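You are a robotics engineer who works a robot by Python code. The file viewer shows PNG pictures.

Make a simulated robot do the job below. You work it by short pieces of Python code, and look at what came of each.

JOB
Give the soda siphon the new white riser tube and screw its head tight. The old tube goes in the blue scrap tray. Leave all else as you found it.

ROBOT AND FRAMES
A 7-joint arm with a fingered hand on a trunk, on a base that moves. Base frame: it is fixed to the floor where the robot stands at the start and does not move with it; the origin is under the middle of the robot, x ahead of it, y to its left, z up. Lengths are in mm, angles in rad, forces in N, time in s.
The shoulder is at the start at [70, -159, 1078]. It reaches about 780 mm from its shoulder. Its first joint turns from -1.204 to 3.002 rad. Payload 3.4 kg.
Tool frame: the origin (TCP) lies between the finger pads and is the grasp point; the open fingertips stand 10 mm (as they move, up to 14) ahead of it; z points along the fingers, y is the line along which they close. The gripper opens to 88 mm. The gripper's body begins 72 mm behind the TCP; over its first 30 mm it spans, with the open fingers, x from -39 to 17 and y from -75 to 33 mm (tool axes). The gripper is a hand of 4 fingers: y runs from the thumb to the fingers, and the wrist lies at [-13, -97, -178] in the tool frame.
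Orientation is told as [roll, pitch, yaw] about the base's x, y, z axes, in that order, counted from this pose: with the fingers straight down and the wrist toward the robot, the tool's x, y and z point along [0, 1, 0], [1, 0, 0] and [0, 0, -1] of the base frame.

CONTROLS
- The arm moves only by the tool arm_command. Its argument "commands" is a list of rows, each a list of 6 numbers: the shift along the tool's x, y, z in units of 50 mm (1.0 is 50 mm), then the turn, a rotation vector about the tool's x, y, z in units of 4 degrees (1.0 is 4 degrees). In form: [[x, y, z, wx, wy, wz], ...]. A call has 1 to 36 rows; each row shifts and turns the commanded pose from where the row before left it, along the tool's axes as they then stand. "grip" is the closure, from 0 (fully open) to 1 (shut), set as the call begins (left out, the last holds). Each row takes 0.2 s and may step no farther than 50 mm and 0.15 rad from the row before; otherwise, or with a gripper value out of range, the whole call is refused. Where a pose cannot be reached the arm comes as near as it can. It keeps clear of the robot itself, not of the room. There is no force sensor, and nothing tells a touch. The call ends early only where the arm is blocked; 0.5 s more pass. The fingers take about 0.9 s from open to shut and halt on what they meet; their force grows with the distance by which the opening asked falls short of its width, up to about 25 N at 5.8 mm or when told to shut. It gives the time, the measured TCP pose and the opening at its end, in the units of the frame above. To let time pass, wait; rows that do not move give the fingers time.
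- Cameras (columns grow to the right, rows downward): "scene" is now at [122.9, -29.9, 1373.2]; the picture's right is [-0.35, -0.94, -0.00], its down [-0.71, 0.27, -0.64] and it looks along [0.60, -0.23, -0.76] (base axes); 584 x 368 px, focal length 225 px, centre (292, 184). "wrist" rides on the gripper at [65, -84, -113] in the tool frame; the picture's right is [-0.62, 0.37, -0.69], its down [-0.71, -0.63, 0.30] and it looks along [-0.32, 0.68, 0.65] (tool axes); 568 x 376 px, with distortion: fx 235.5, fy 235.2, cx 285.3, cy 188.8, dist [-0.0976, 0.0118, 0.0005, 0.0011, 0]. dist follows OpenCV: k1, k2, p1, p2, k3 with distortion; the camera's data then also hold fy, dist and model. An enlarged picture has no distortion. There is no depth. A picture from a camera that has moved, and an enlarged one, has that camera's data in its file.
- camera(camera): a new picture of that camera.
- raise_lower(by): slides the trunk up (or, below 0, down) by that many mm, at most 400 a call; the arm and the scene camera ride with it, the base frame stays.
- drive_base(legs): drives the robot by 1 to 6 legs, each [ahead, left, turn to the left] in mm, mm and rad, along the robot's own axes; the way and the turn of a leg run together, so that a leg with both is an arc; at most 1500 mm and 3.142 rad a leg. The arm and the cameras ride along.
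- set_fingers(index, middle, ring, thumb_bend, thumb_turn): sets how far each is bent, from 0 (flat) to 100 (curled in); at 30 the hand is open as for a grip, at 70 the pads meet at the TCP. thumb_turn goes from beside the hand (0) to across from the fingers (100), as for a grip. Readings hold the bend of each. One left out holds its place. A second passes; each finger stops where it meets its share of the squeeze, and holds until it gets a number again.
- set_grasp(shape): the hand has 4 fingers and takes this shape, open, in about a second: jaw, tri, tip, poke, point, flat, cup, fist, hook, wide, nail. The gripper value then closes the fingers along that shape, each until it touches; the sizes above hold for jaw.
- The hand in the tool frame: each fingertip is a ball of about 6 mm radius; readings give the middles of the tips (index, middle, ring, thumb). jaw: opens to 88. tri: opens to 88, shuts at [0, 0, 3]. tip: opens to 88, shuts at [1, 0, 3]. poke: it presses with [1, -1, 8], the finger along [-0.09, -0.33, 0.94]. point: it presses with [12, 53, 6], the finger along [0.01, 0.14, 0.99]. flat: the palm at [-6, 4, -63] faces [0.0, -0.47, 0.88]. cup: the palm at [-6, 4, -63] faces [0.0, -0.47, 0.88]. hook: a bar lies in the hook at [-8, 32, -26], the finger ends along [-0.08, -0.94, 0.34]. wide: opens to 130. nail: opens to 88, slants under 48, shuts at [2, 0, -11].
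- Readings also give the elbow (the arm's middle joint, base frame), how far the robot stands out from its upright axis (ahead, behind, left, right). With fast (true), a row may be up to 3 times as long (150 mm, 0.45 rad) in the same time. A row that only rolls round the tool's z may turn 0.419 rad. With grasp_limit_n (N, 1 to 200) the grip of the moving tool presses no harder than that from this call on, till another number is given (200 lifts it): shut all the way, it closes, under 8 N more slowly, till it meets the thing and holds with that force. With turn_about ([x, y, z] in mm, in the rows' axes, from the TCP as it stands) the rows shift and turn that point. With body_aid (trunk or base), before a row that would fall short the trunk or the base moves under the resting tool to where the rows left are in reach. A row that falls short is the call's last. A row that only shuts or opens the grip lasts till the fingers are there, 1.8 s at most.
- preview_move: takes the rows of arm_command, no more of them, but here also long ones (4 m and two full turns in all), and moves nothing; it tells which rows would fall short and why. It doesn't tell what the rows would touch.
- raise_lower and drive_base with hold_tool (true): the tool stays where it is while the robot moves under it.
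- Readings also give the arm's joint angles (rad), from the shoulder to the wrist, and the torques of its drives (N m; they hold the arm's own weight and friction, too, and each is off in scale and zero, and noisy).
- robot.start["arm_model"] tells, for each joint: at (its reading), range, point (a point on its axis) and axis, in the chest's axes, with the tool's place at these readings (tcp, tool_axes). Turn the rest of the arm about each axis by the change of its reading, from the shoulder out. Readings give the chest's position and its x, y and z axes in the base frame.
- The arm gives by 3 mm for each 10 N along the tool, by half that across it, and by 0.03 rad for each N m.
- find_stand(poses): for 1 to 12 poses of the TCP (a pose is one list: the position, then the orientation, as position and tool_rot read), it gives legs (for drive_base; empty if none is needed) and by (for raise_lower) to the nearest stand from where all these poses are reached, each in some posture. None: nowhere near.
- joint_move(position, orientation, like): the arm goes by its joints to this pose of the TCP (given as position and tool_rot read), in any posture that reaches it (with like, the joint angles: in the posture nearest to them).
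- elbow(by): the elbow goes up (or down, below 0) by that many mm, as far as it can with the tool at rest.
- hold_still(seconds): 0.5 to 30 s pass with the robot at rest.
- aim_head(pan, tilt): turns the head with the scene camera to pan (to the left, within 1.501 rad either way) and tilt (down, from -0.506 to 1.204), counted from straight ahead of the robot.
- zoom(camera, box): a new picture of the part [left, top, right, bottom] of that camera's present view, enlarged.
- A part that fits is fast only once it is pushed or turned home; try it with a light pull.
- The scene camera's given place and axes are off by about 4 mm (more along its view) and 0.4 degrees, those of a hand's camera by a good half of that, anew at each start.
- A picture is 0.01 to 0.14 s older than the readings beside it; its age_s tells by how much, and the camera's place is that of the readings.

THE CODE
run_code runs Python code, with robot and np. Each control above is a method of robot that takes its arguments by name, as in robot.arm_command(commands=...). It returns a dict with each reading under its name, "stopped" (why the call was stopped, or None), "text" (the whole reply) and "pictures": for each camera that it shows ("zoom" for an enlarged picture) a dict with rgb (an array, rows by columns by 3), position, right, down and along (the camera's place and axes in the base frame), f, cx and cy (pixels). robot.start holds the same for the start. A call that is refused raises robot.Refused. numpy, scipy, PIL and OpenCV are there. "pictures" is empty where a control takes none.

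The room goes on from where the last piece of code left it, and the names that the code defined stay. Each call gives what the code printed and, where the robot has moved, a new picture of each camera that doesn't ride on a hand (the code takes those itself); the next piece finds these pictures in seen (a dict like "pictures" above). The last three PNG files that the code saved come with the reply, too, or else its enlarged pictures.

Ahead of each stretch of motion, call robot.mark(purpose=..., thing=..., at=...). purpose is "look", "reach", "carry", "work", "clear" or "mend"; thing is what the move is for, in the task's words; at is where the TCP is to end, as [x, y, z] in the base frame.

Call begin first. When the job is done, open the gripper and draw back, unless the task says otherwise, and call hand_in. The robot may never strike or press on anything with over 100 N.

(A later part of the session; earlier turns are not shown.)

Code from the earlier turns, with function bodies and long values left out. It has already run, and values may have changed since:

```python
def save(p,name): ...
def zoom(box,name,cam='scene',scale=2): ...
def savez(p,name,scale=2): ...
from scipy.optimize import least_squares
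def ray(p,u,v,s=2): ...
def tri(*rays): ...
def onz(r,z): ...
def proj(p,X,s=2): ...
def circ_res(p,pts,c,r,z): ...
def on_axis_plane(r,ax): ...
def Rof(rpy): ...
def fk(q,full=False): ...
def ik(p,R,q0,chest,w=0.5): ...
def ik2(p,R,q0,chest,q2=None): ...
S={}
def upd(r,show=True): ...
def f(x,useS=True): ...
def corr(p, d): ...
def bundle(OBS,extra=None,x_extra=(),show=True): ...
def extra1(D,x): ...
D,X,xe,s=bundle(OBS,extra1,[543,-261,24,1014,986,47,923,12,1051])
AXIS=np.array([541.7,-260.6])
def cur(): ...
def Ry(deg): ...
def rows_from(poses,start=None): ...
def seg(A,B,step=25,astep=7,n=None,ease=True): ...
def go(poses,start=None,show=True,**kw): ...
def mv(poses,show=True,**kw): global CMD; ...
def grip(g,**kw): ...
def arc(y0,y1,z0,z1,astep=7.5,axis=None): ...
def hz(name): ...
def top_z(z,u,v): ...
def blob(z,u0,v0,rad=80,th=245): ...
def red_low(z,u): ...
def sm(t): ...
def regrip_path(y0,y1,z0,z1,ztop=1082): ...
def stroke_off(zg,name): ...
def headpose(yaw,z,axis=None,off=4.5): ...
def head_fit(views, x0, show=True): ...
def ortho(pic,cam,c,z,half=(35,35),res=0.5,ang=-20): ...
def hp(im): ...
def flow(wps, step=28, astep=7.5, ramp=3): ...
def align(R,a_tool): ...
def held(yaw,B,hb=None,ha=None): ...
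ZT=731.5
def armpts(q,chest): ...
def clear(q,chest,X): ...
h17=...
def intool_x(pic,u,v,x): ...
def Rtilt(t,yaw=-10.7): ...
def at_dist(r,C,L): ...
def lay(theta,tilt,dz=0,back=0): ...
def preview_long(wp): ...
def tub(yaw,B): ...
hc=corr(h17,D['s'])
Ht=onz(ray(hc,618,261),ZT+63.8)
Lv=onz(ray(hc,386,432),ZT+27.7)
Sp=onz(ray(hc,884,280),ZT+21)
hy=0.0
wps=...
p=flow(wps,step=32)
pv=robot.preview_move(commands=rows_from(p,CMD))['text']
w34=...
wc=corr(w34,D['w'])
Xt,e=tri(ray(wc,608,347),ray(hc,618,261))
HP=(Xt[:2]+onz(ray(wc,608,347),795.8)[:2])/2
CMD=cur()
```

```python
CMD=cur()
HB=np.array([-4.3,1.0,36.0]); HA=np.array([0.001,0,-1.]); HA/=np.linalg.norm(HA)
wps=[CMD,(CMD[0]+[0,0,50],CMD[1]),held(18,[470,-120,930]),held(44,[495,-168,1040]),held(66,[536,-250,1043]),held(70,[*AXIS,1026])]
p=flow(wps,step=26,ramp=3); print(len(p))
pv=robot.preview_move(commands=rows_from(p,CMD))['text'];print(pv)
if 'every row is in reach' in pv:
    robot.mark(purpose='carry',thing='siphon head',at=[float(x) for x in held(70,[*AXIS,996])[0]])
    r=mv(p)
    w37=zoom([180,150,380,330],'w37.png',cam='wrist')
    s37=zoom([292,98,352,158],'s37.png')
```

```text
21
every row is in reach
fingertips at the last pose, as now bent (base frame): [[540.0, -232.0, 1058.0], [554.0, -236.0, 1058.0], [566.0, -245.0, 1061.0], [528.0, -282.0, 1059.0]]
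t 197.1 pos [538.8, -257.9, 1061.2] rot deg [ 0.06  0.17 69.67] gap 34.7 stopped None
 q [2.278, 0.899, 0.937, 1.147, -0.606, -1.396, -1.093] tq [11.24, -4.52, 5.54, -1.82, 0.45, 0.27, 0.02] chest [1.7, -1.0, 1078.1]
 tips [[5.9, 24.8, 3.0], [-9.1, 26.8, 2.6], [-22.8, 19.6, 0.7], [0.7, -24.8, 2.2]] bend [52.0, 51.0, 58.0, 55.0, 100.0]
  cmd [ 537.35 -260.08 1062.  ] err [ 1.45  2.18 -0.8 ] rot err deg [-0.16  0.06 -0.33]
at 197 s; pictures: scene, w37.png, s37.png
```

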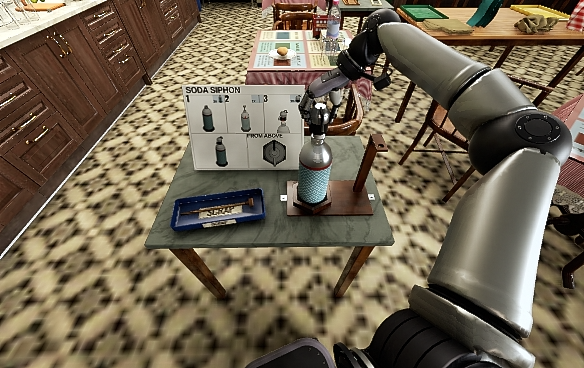

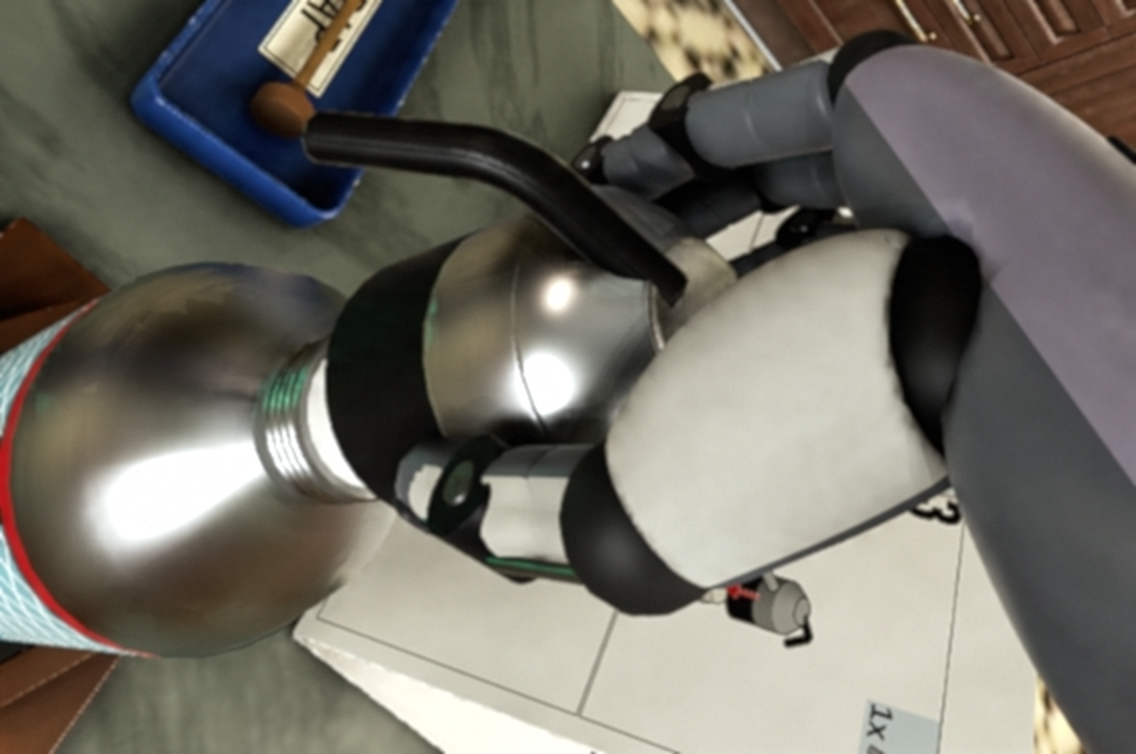

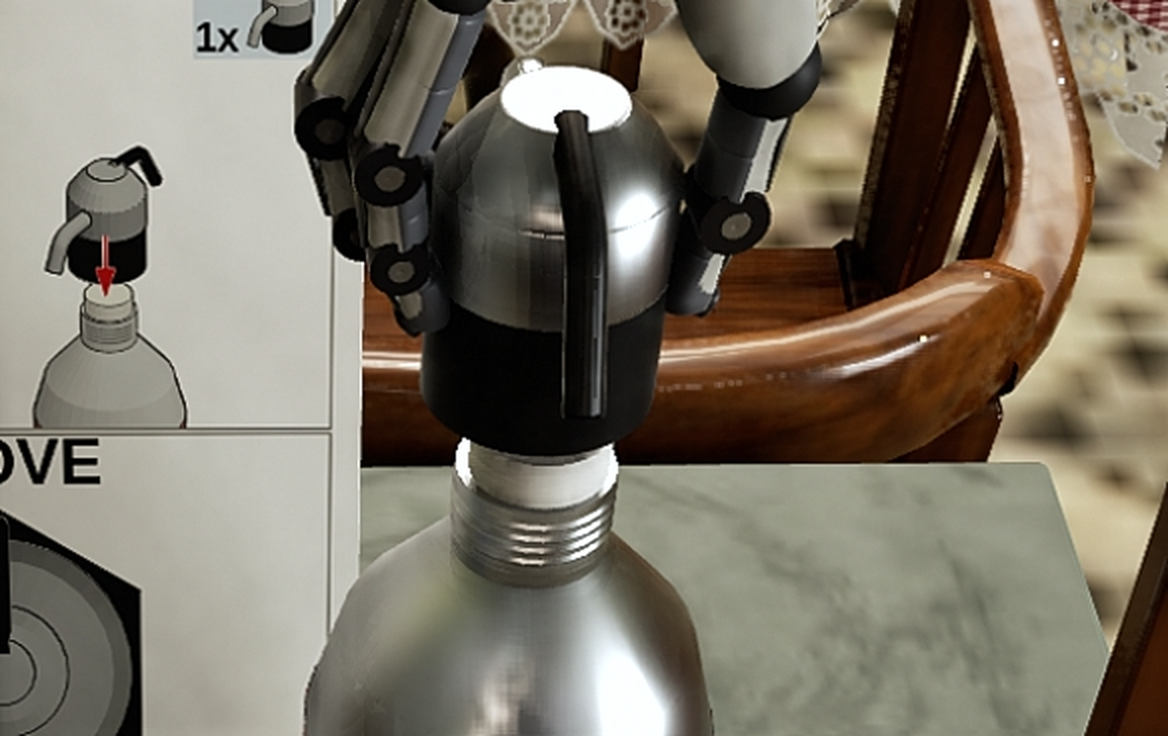

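```python
xh=head_fit([(w37,'w',dict(cb=[(372,277),(340,318),(327,380),(334,435),(360,480)],ct=[(455,248),(430,292),(422,345),(428,395),(442,433)],tp=[(648,285),(649,318),(658,345)])),
             (s37,'s',dict(cb=[(422,395),(440,425),(480,447),(540,457),(610,442),(645,415)],ct=[(455,302),(490,322),(540,331),(620,323),(655,303)],tp=[(501,99),(632,99),(567,66),(525,124),(610,125),(525,74),(610,74)]))],[542,-260,1026,0,0])
Pc,Rc=cur(); a=np.r_[xh[3:],1]; a/=np.linalg.norm(a)
print('in tool: bottom',Rc.T@(xh[:3]-Pc),'axis',Rc.T@a*57.3)
wc=corr(w37,D['w']); sc=corr(s37,D['s'])
def fn(x):
    return np.array(circ_res(wc,[(318,368),(305,400),(312,445),(335,480),(370,490)],x[:2],x[2],x[3])+circ_res(sc,[(456,462),(470,490),(500,507),(540,513),(585,504),(610,485),(618,462)],x[:2],x[2],x[3])
      +circ_res(wc,[(75,318),(30,375),(3,450),(5,520),(40,595),(95,640)],x[:2],47.8,x[4]))
sol=least_squares(fn,[542,-261,17,1004,925]);print('neck',sol.x,np.abs(sol.fun).max())
```

```text
bottom centre [ 542.6  -258.98 1024.58] tilt deg (toward x, y) [ 1.61 -0.56] max res 1.1151938164327782
in tool: bottom [-3.98  0.42 36.61] axis [ -1.65  -0.13 -57.28]
neck [ 543.67 -261.35   16.66 1003.    921.47] 1.1537951964404556
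at 197 s; pictures: none, as the robot has not moved
```

```python
HB=Rc.T@(xh[:3]-Pc); HA=np.array([-0.9,-0.1,-57.3]); HA/=np.linalg.norm(HA)
CMD=cur()
B0=xh[:3]+[0.5,-2.2,0]
p=[held(70,B0+[0,0,z]) for z in (-2,-6,-11,-16,-20,-24,-27,-29,-30.5)]
r=mv(p)
w38=zoom([180,150,380,330],'w38.png',cam='wrist')
z38=hz('z38.png')
b=blob(z38,580,70); print(b, top_z(z38,b[0]+b[2]/2,b[1]+b[3]), top_z(z38,540,red_low(z38,540)))
```

```text
t 199.4 pos [538.6, -261.1, 1030.5] rot deg [-0.63  0.23 70.13] gap 34.2 stopped None
 q [2.225, 0.955, 0.969, 1.218, -0.66, -1.335, -1.107] tq [11.44, -4.85, 5.77, -1.98, 0.27, 0.19, 0.0] chest [2.0, -0.8, 1077.8]
 tips [[4.1, 24.8, 3.3], [-9.9, 25.9, 3.2], [-22.8, 19.6, 0.7], [0.5, -26.4, 2.9]] bend [52.0, 52.0, 58.0, 55.0, 100.0]
  cmd [ 538.7  -259.96 1030.63] err [-0.1  -1.14 -0.13] rot err deg [-0.03  0.3   0.13]
[ 124.4  -29.7 1373.2] 1381.9 120.3 441.6
[ 528   14  123   83 5751] [ 541.12 -261.64 1052.13] [ 538.86 -265.59  879.85]
at 199 s; pictures: scene, w38.png, z38.png
```

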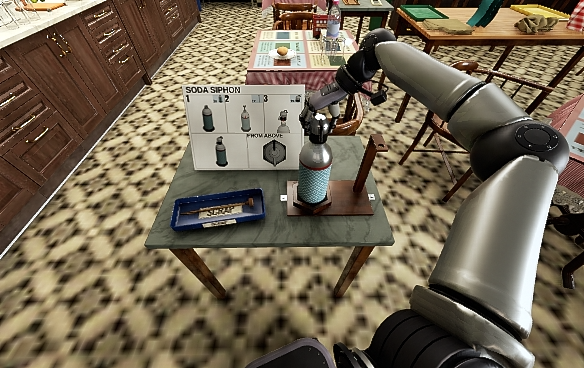

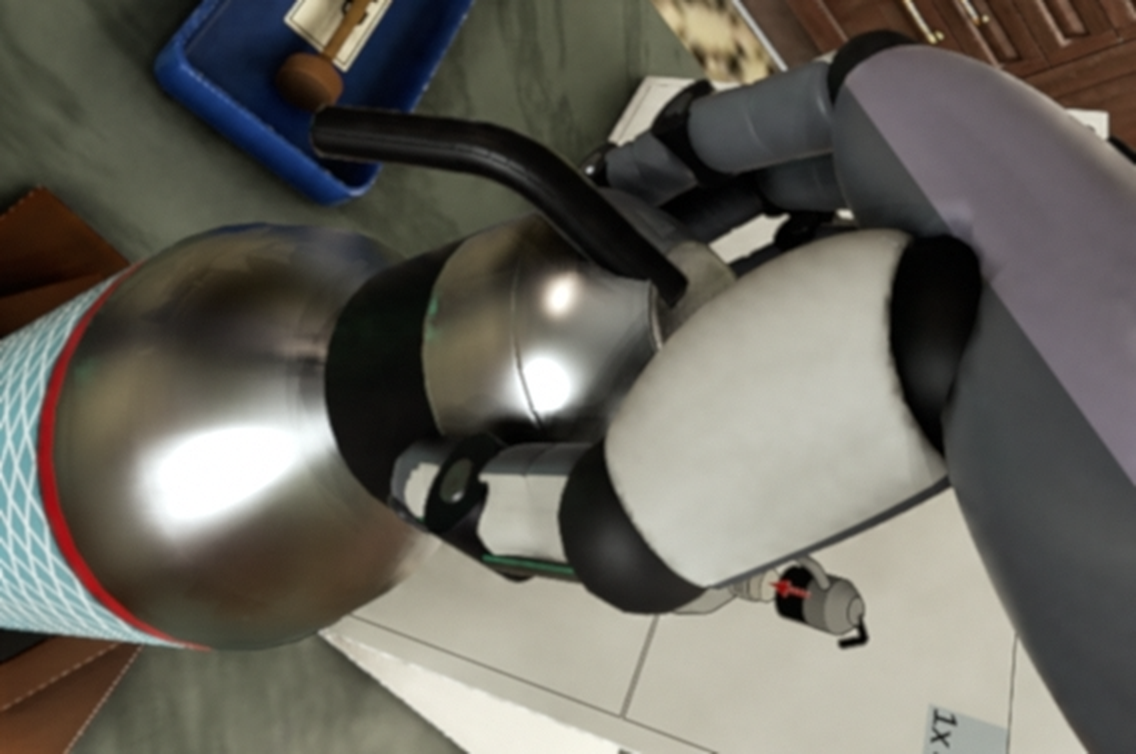

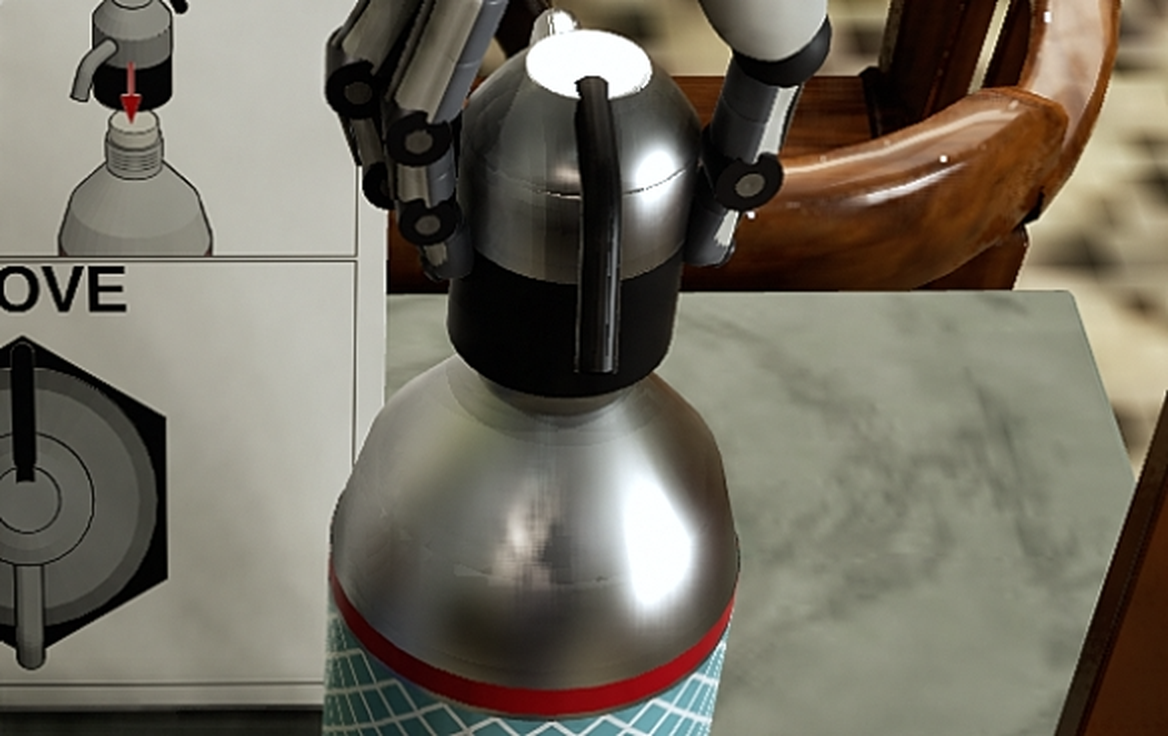

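```python
Bz=B0[2]-30.5
def arc_held(y0,y1,Ba,Bb,astep=7):
    n=int(np.ceil(abs(y1-y0)/astep)); w=np.ones(n+1); w[0]=0.5; w[-1]=0.5; s=np.cumsum(w)/w.sum()
    return [held(y0+(y1-y0)*t,Ba+(Bb-Ba)*t) for t in s]
Ba=np.r_[B0[:2],Bz-2.5]; Bb=np.array([542.0,-260.8,Bz-4.0])
p=[held(70,np.r_[B0[:2],Bz-1.3]),held(70,Ba)]+arc_held(70,-110,Ba,Bb)
pv=robot.preview_move(commands=rows_from(p,CMD))['text'];print(pv)
if 'every row is in reach' in pv:
    robot.mark(purpose='work',thing='siphon head',at=[float(x) for x in p[-1][0]])
    r=mv(p)
    w39=zoom([180,150,380,330],'w39.png',cam='wrist')
    z39=hz('z39.png')
    b=blob(z39,580,70); print(b, top_z(z39,b[0]+b[2]/2,b[1]+b[3]), top_z(z39,540,red_low(z39,540)))
```

```text
every row is in reach
fingertips at the last pose, as now bent (base frame): [[540.0, -288.0, 1021.0], [526.0, -284.0, 1022.0], [516.0, -274.0, 1026.0], [554.0, -239.0, 1022.0]]
t 205.8 pos [544.9, -261.7, 1027.6] rot deg [  -0.57   -0.06 -109.61] gap 33.6 stopped None
 q [2.361, 0.25, 0.367, 1.136, -0.979, -1.689, 2.166] tq [10.16, -0.89, 0.91, -3.01, -0.23, -0.56, -0.04] chest [1.5, -1.1, 1078.3]
 tips [[5.2, 25.0, 4.2], [-9.9, 25.9, 3.2], [-22.8, 19.6, 0.7], [0.3, -26.0, 2.6]] bend [53.0, 52.0, 58.0, 55.0, 100.0]
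  cmd [ 546.4  -262.02 1026.63] err [-1.5   0.32  0.97] rot err deg [-0.26 -0.25  0.39]
[ 124.3  -28.2 1374.3] 1381.9 120.3 441.6
[ 537   43  121   65 5627] [ 540.69 -262.39 1050.77] [ 539.23 -264.94  880.32]
at 206 s; pictures: scene, w39.png, z39.png
```

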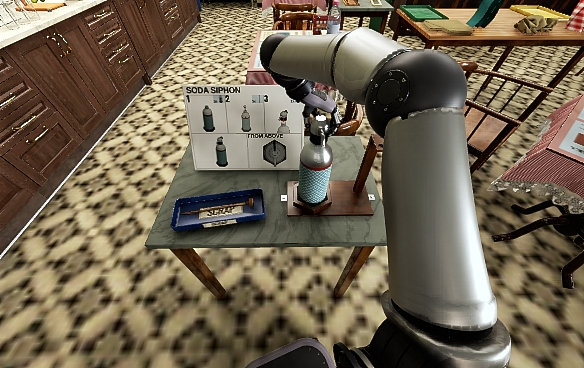

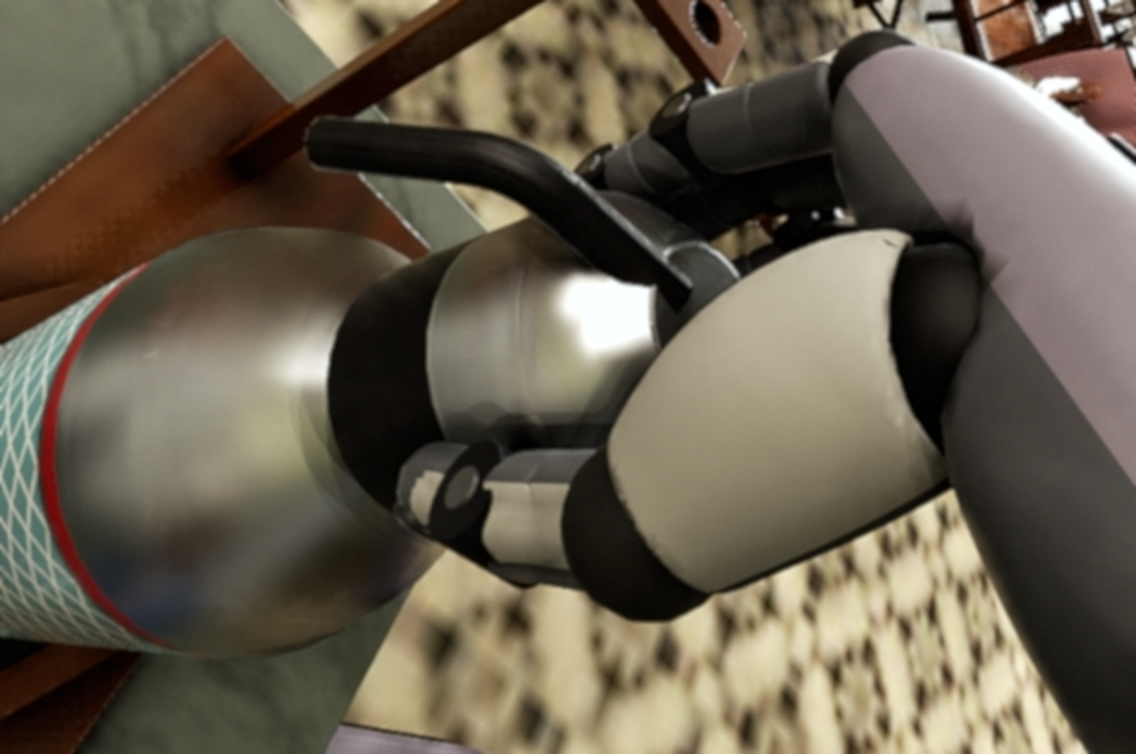

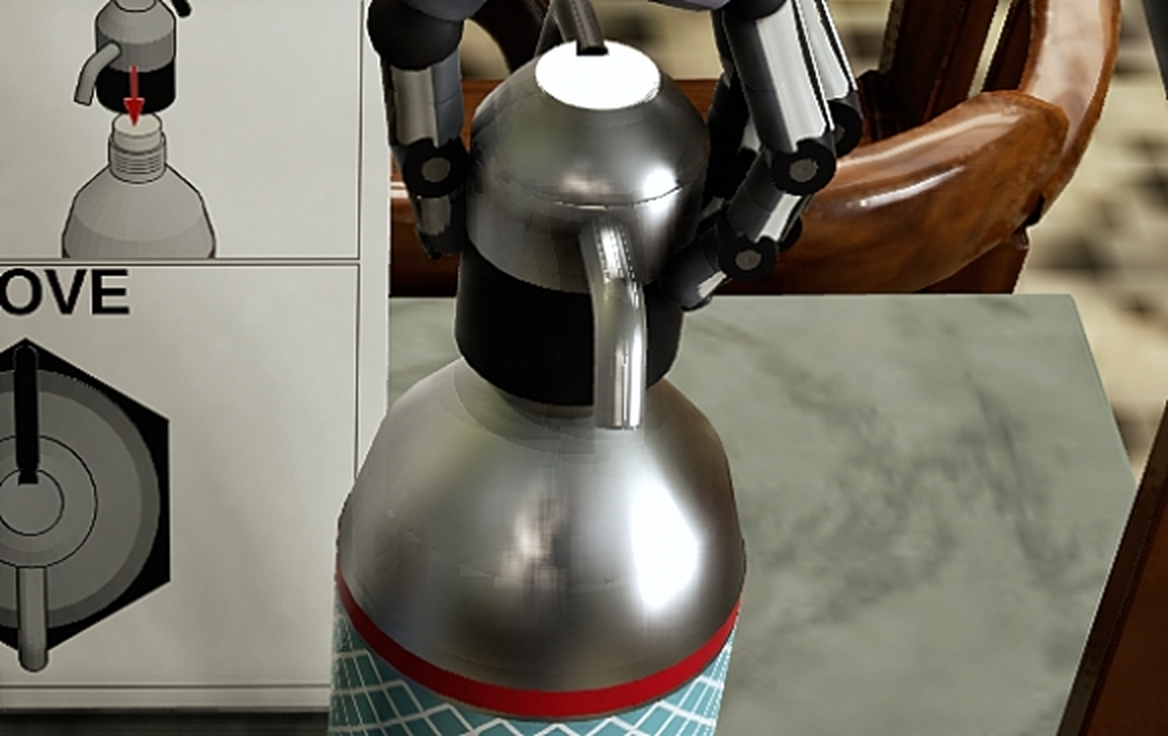

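```python
YOFF=-0.8; AXIS=np.array([542.0,-260.8])
def meas(name):
    z=zoom([290,112,350,172],name); b=blob(z,580,80); t=top_z(z,b[0]+b[2]/2,b[1]+b[3]); rd=top_z(z,540,red_low(z,540))
    print('   ',name,'top',t,'red',rd,'rise over tight start %.2f'%(t[2]-rd[2]-162.3)); return z,t,t[2]-rd[2]-162.3
def stroke_on(zg,name,y1=-110,y0=70):
    yc=np.degrees(np.arctan2(CMD[1][1,1],CMD[1][0,1]))
    p=regrip_path(yc,y0,CMD[0][2],zg,zg+59)
    robot.mark(purpose='reach',thing='siphon head',at=[float(x) for x in p[-1][0]])
    r=mv([CMD]+p,grip=0.0)
    za,t,h=meas(name+'a.png')
    if r['stopped'] is None and np.hypot(t[0]-541.3,t[1]+261.5)<2.5:
        robot.mark(purpose='work',thing='siphon head',at=[float(x) for x in headpose(y1,zg-2)[0]])
        r=mv([CMD]+arc(y0,y1,zg,zg-1.6*(y0-y1)/180-0.4),grip=1.0)
        w=zoom([180,150,380,330],name+'w.png',cam='wrist')
        zb,t,h=meas(name+'b.png')
        return za,w,zb
t2=stroke_on(1026.5,'t2')
```

```text
t 216.4 pos [536.5, -260.3, 1025.9] rot deg [ 0.23  0.   70.42] gap 83.4 stopped None
 q [2.225, 0.953, 0.948, 1.21, -0.634, -1.339, -1.124] tq [10.07, -5.22, 5.61, -1.57, 0.42, 0.1, -0.04] chest [1.0, -2.6, 1077.3]
 tips [[5.1, 48.7, 1.8], [-8.7, 50.3, 3.2], [-23.1, 50.6, 0.1], [0.8, -51.3, 1.1]] bend [30.0, 30.0, 30.0, 33.0, 97.0]
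  cmd [ 537.5  -260.01 1026.5 ] err [-1.   -0.29 -0.6 ] rot err deg [0.08 0.22 0.42]
    t2a.png top [ 541.44 -261.81 1050.46] red [ 539.04 -266.    879.93] rise over tight start 8.23
t 223.7 pos [544.7, -262.1, 1024.3] rot deg [   0.11    0.11 -109.55] gap 34.9 stopped None
 q [2.36, 0.286, 0.421, 1.164, -1.031, -1.7, 2.208] tq [10.55, -1.34, 1.26, -3.13, -0.06, -0.78, -0.01] chest [0.2, -1.9, 1077.8]
 tips [[4.9, 26.6, 3.2], [-8.6, 27.5, 3.1], [-23.3, 22.0, -0.3], [-0.5, -23.7, 1.9]] bend [52.0, 50.0, 56.0, 55.0, 100.0]
  cmd [ 546.5  -261.59 1024.5 ] err [-1.8  -0.51 -0.2 ] rot err deg [ 0.07 -0.15  0.45]
    t2b.png top [ 540.05 -264.24 1047.98] red [ 539.4  -265.36  878.47] rise over tight start 7.21
at 224 s; pictures: scene, t2a.png, t2w.png, t2b.png
```

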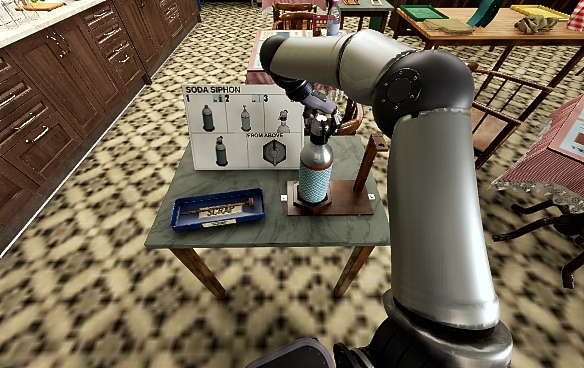

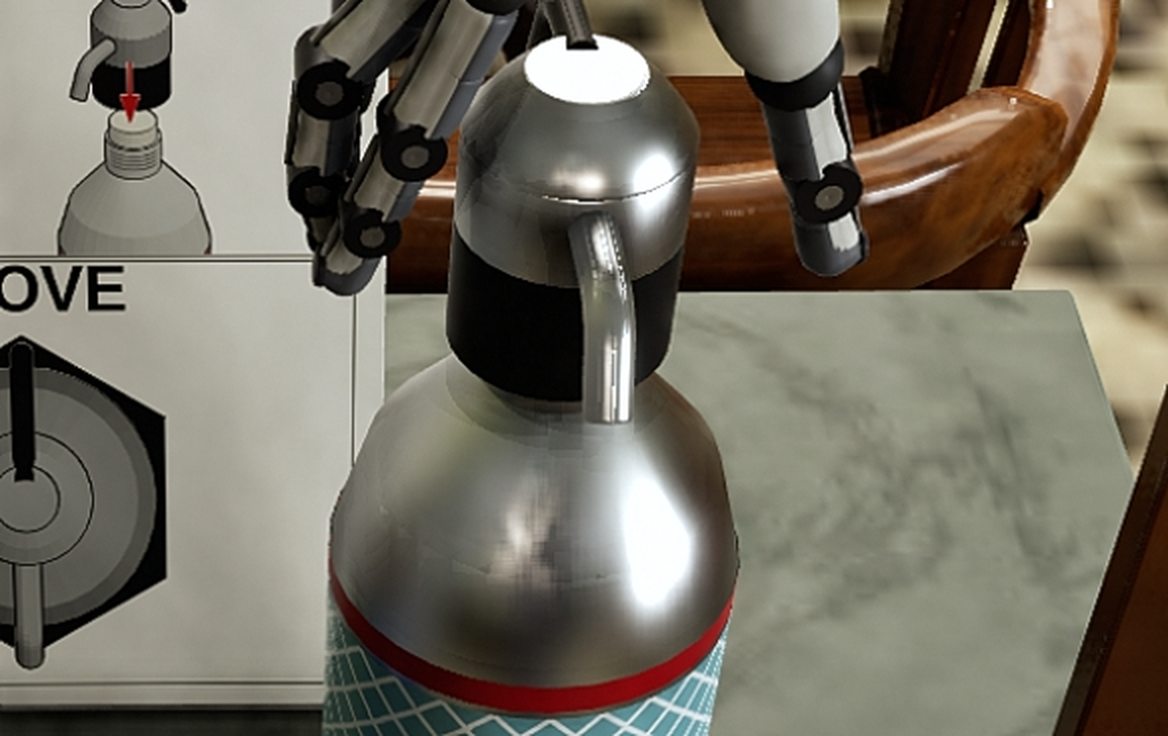

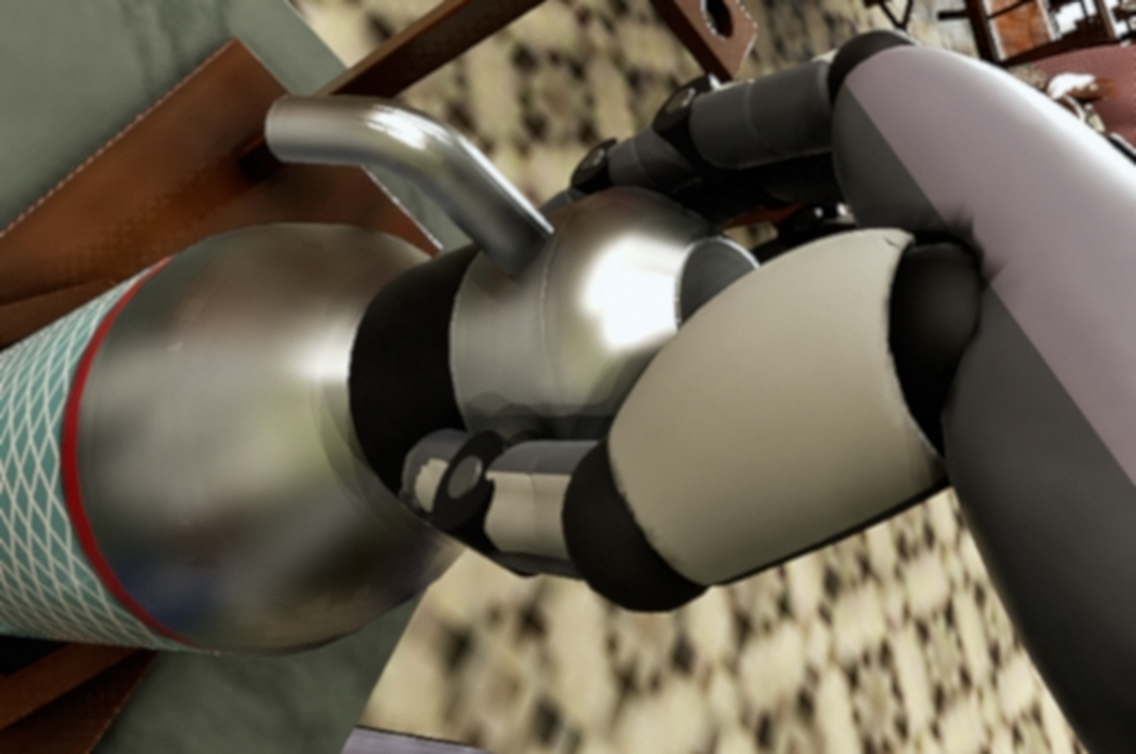

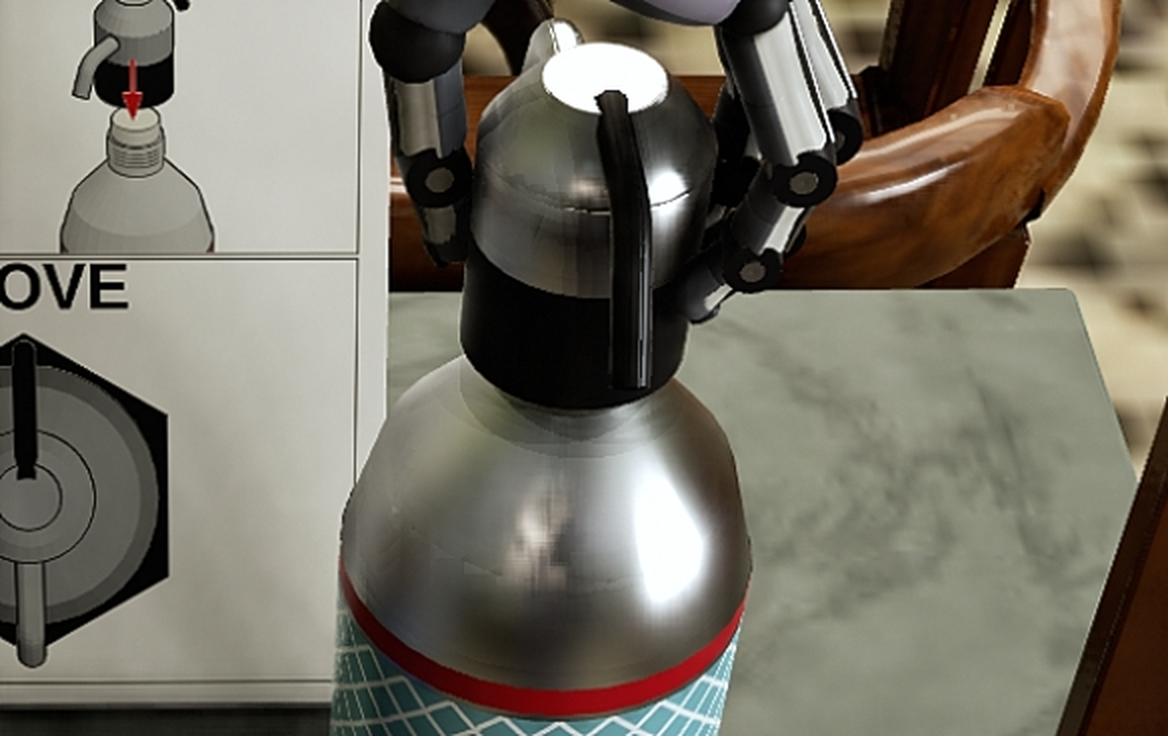

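```python
YOFF=-1.5
t3=stroke_on(1025.5,'t3')
if t3 is not None and S['stopped'] is None and abs(np.degrees(S['tool_rot'][2])+110)<1.5:
    t4=stroke_on(1024.0,'t4')
```

```text
t 234.4 pos [536.2, -262.8, 1024.7] rot deg [ 0.23  0.   70.65] gap 80.9 stopped None
 q [2.213, 0.956, 0.965, 1.206, -0.646, -1.347, -1.124] tq [10.25, -5.16, 5.07, -1.57, 0.27, 0.1, -0.03] chest [0.3, -1.7, 1077.2]
 tips [[4.8, 47.5, 3.5], [-8.9, 50.2, 3.2], [-23.9, 50.9, 0.9], [-0.4, -50.2, 1.3]] bend [31.0, 30.0, 30.0, 36.0, 97.0]
  cmd [ 537.26 -260.67 1025.5 ] err [-1.06 -2.13 -0.8 ] rot err deg [0.08 0.22 0.65]
    t3a.png top [ 541.25 -262.15 1049.38] red [ 539.08 -265.94  880.62] rise over tight start 6.47
t 243.0 pos [546.5, -259.6, 1023.3] rot deg [   0.17    0.29 -109.21] gap 45.2 stopped None
 q [2.342, 0.309, 0.469, 1.166, -1.072, -1.716, 2.22] tq [11.09, -0.99, 0.97, -3.2, -0.38, -0.85, 0.02] chest [1.7, -0.0, 1076.8]
 tips [[3.9, 32.2, 6.2], [-10.6, 32.5, 2.2], [-22.5, 30.2, 0.1], [1.3, -19.1, 2.2]] bend [44.0, 46.0, 49.0, 57.0, 100.0]
  cmd [ 546.74 -260.93 1023.5 ] err [-0.24  1.33 -0.2 ] rot err deg [ 0.21 -0.26  0.79]
    t3b.png top [ 539.02 -265.99 1047.17] red [ 539.54 -265.11  879.35] rise over tight start 5.52
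t 250.0 pos [535.7, -262.5, 1021.5] rot deg [ 0.   -0.11 70.47] gap 87.3 stopped None
 q [2.168, 0.979, 1.031, 1.22, -0.693, -1.347, -1.107] tq [10.05, -4.73, 5.37, -1.34, 0.45, 0.27, 0.0] chest [0.9, -1.0, 1078.5]
 tips [[5.0, 48.9, 1.7], [-10.1, 50.3, 3.7], [-23.0, 50.7, 0.4], [-0.1, -50.8, 0.5]] bend [31.0, 30.0, 30.0, 29.0, 97.0]
  cmd [ 537.26 -260.67 1024.  ] err [-1.56 -1.83 -2.5 ] rot err deg [ 0.11 -0.04  0.47]
    t4a.png top [ 541.64 -261.46 1047.38] red [ 538.96 -266.15  879.87] rise over tight start 5.22
t 257.7 pos [546.2, -260.2, 1019.5] rot deg [   0.06    0.29 -109.32] gap 35.8 stopped None
 q [2.323, 0.339, 0.518, 1.164, -1.115, -1.744, 2.236] tq [11.84, -1.41, 1.87, -3.44, -0.42, -0.8, 0.03] chest [0.9, -1.4, 1077.4]
 tips [[5.4, 27.9, 2.8], [-9.4, 29.5, 2.4], [-23.1, 23.7, -0.1], [0.4, -22.6, 1.5]] bend [50.0, 48.0, 54.0, 55.0, 100.0]
  cmd [ 546.74 -260.93 1022.  ] err [-0.54  0.73 -2.5 ] rot err deg [ 0.25 -0.15  0.68]
    t4b.png top [ 539.98 -264.36 1045.92] red [ 539.52 -265.15  879.51] rise over tight start 4.11
at 258 s; pictures: scene, t4a.png, t4w.png, t4b.png
```

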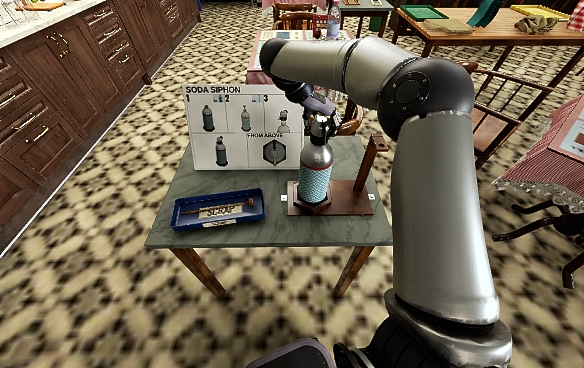

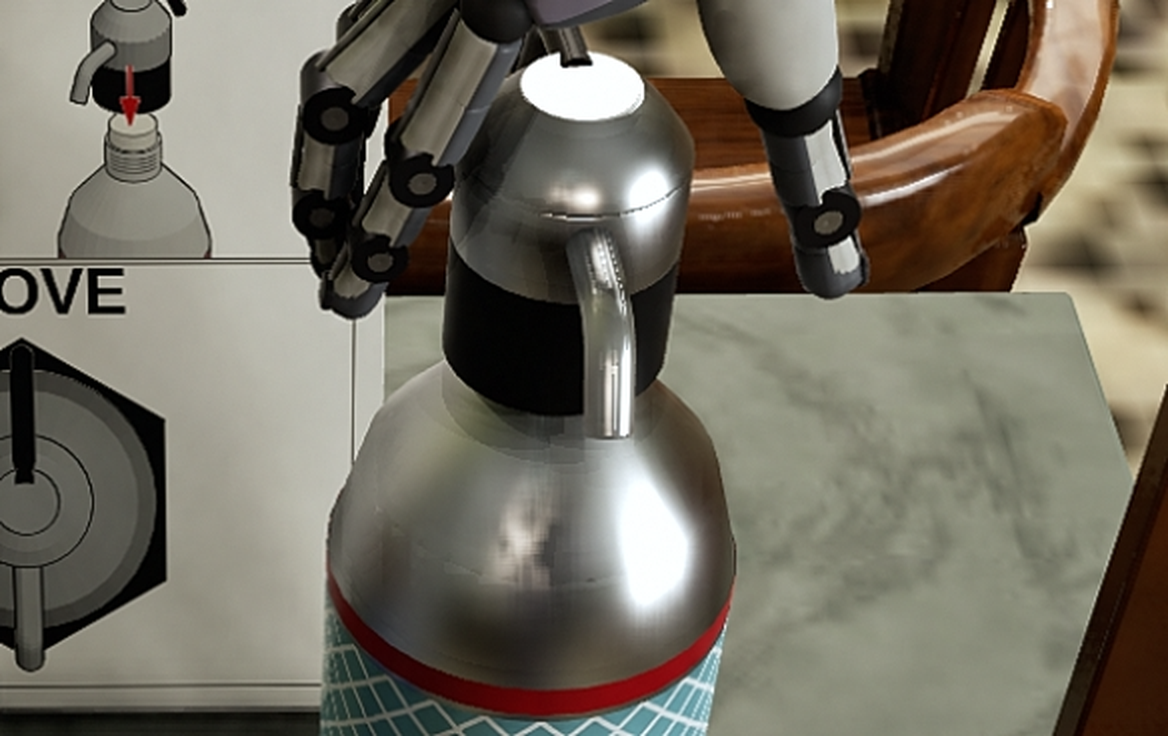

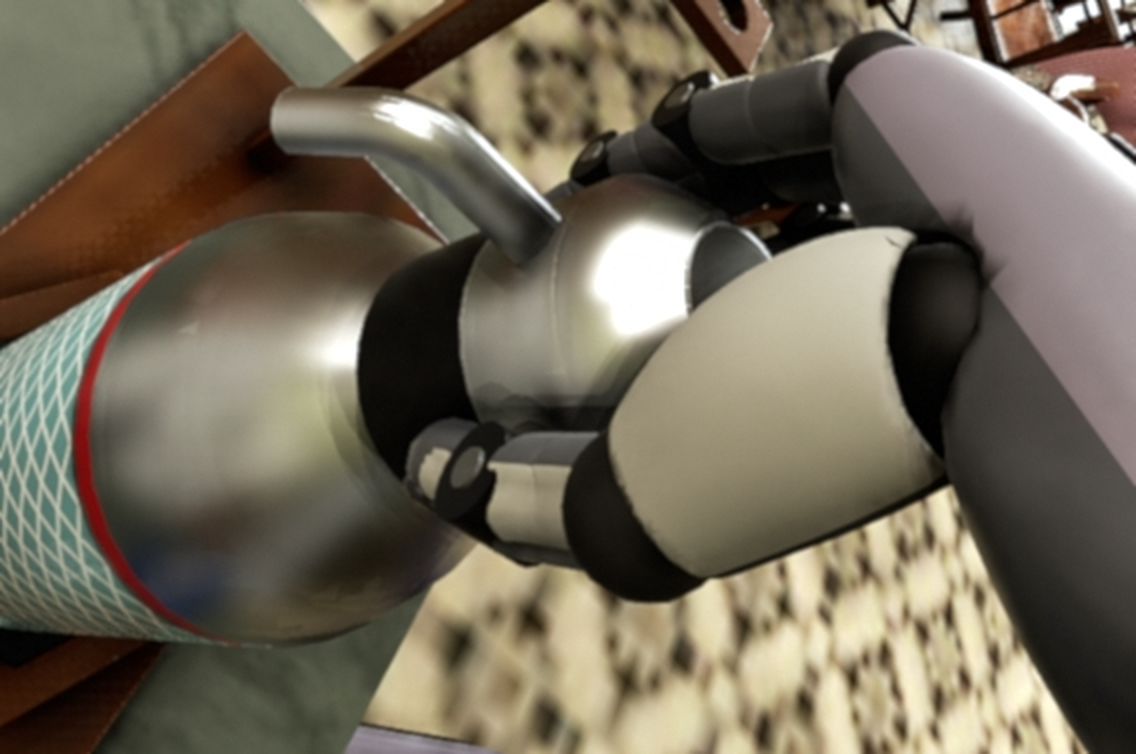

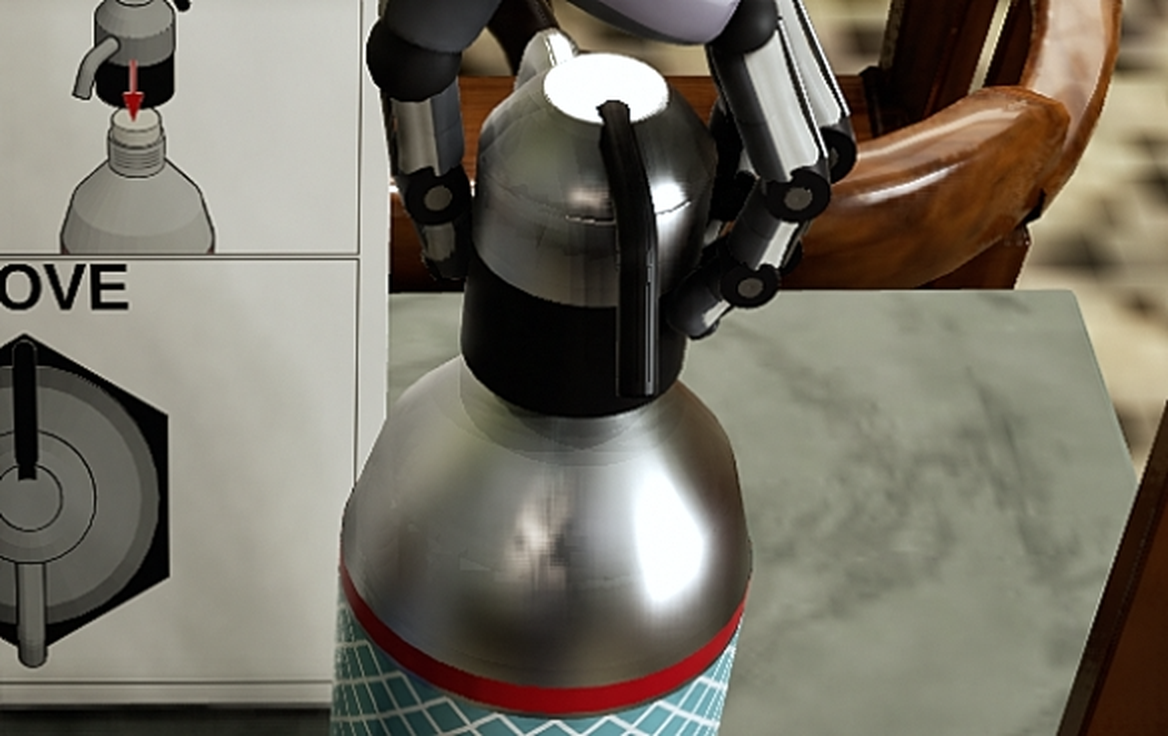

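```python
YOFF=-1.5
t5=stroke_on(1023.5,'t5')
```

```text
t 268.3 pos [535.0, -263.0, 1021.2] rot deg [ 0.17 -0.4  70.59] gap 82.5 stopped None
 q [2.157, 0.986, 1.059, 1.225, -0.705, -1.354, -1.094] tq [10.08, -3.74, 5.62, -0.8, 0.28, 0.1, 0.01] chest [0.6, -1.7, 1076.8]
 tips [[4.5, 47.9, 2.6], [-9.1, 49.5, 3.6], [-24.0, 49.8, -0.2], [-0.2, -49.4, 0.2]] bend [31.0, 30.0, 30.0, 34.0, 97.0]
  cmd [ 537.26 -260.67 1023.5 ] err [-2.26 -2.33 -2.3 ] rot err deg [0.44 0.03 0.59]
    t5a.png top [ 541.5  -261.69 1046.21] red [ 538.98 -266.11  880.14] rise over tight start 3.77
t 275.8 pos [546.0, -261.7, 1020.1] rot deg [   0.23    0.06 -109.55] gap 45.4 stopped None
 q [2.293, 0.38, 0.6, 1.166, -1.189, -1.785, 2.26] tq [11.71, -0.79, 1.67, -3.24, -0.56, -0.93, 0.05] chest [1.9, -0.0, 1076.6]
 tips [[4.4, 32.2, 6.3], [-9.1, 33.1, 3.6], [-23.1, 30.7, -0.2], [-0.7, -18.7, 1.5]] bend [44.0, 45.0, 47.0, 57.0, 100.0]
  cmd [ 546.74 -260.93 1021.5 ] err [-0.74 -0.77 -1.4 ] rot err deg [-0.02 -0.24  0.45]
    t5b.png top [ 537.93 -267.81 1044.48] red [ 539.63 -264.95  879.88] rise over tight start 2.30
at 276 s; pictures: scene, t5a.png, t5w.png, t5b.png
```

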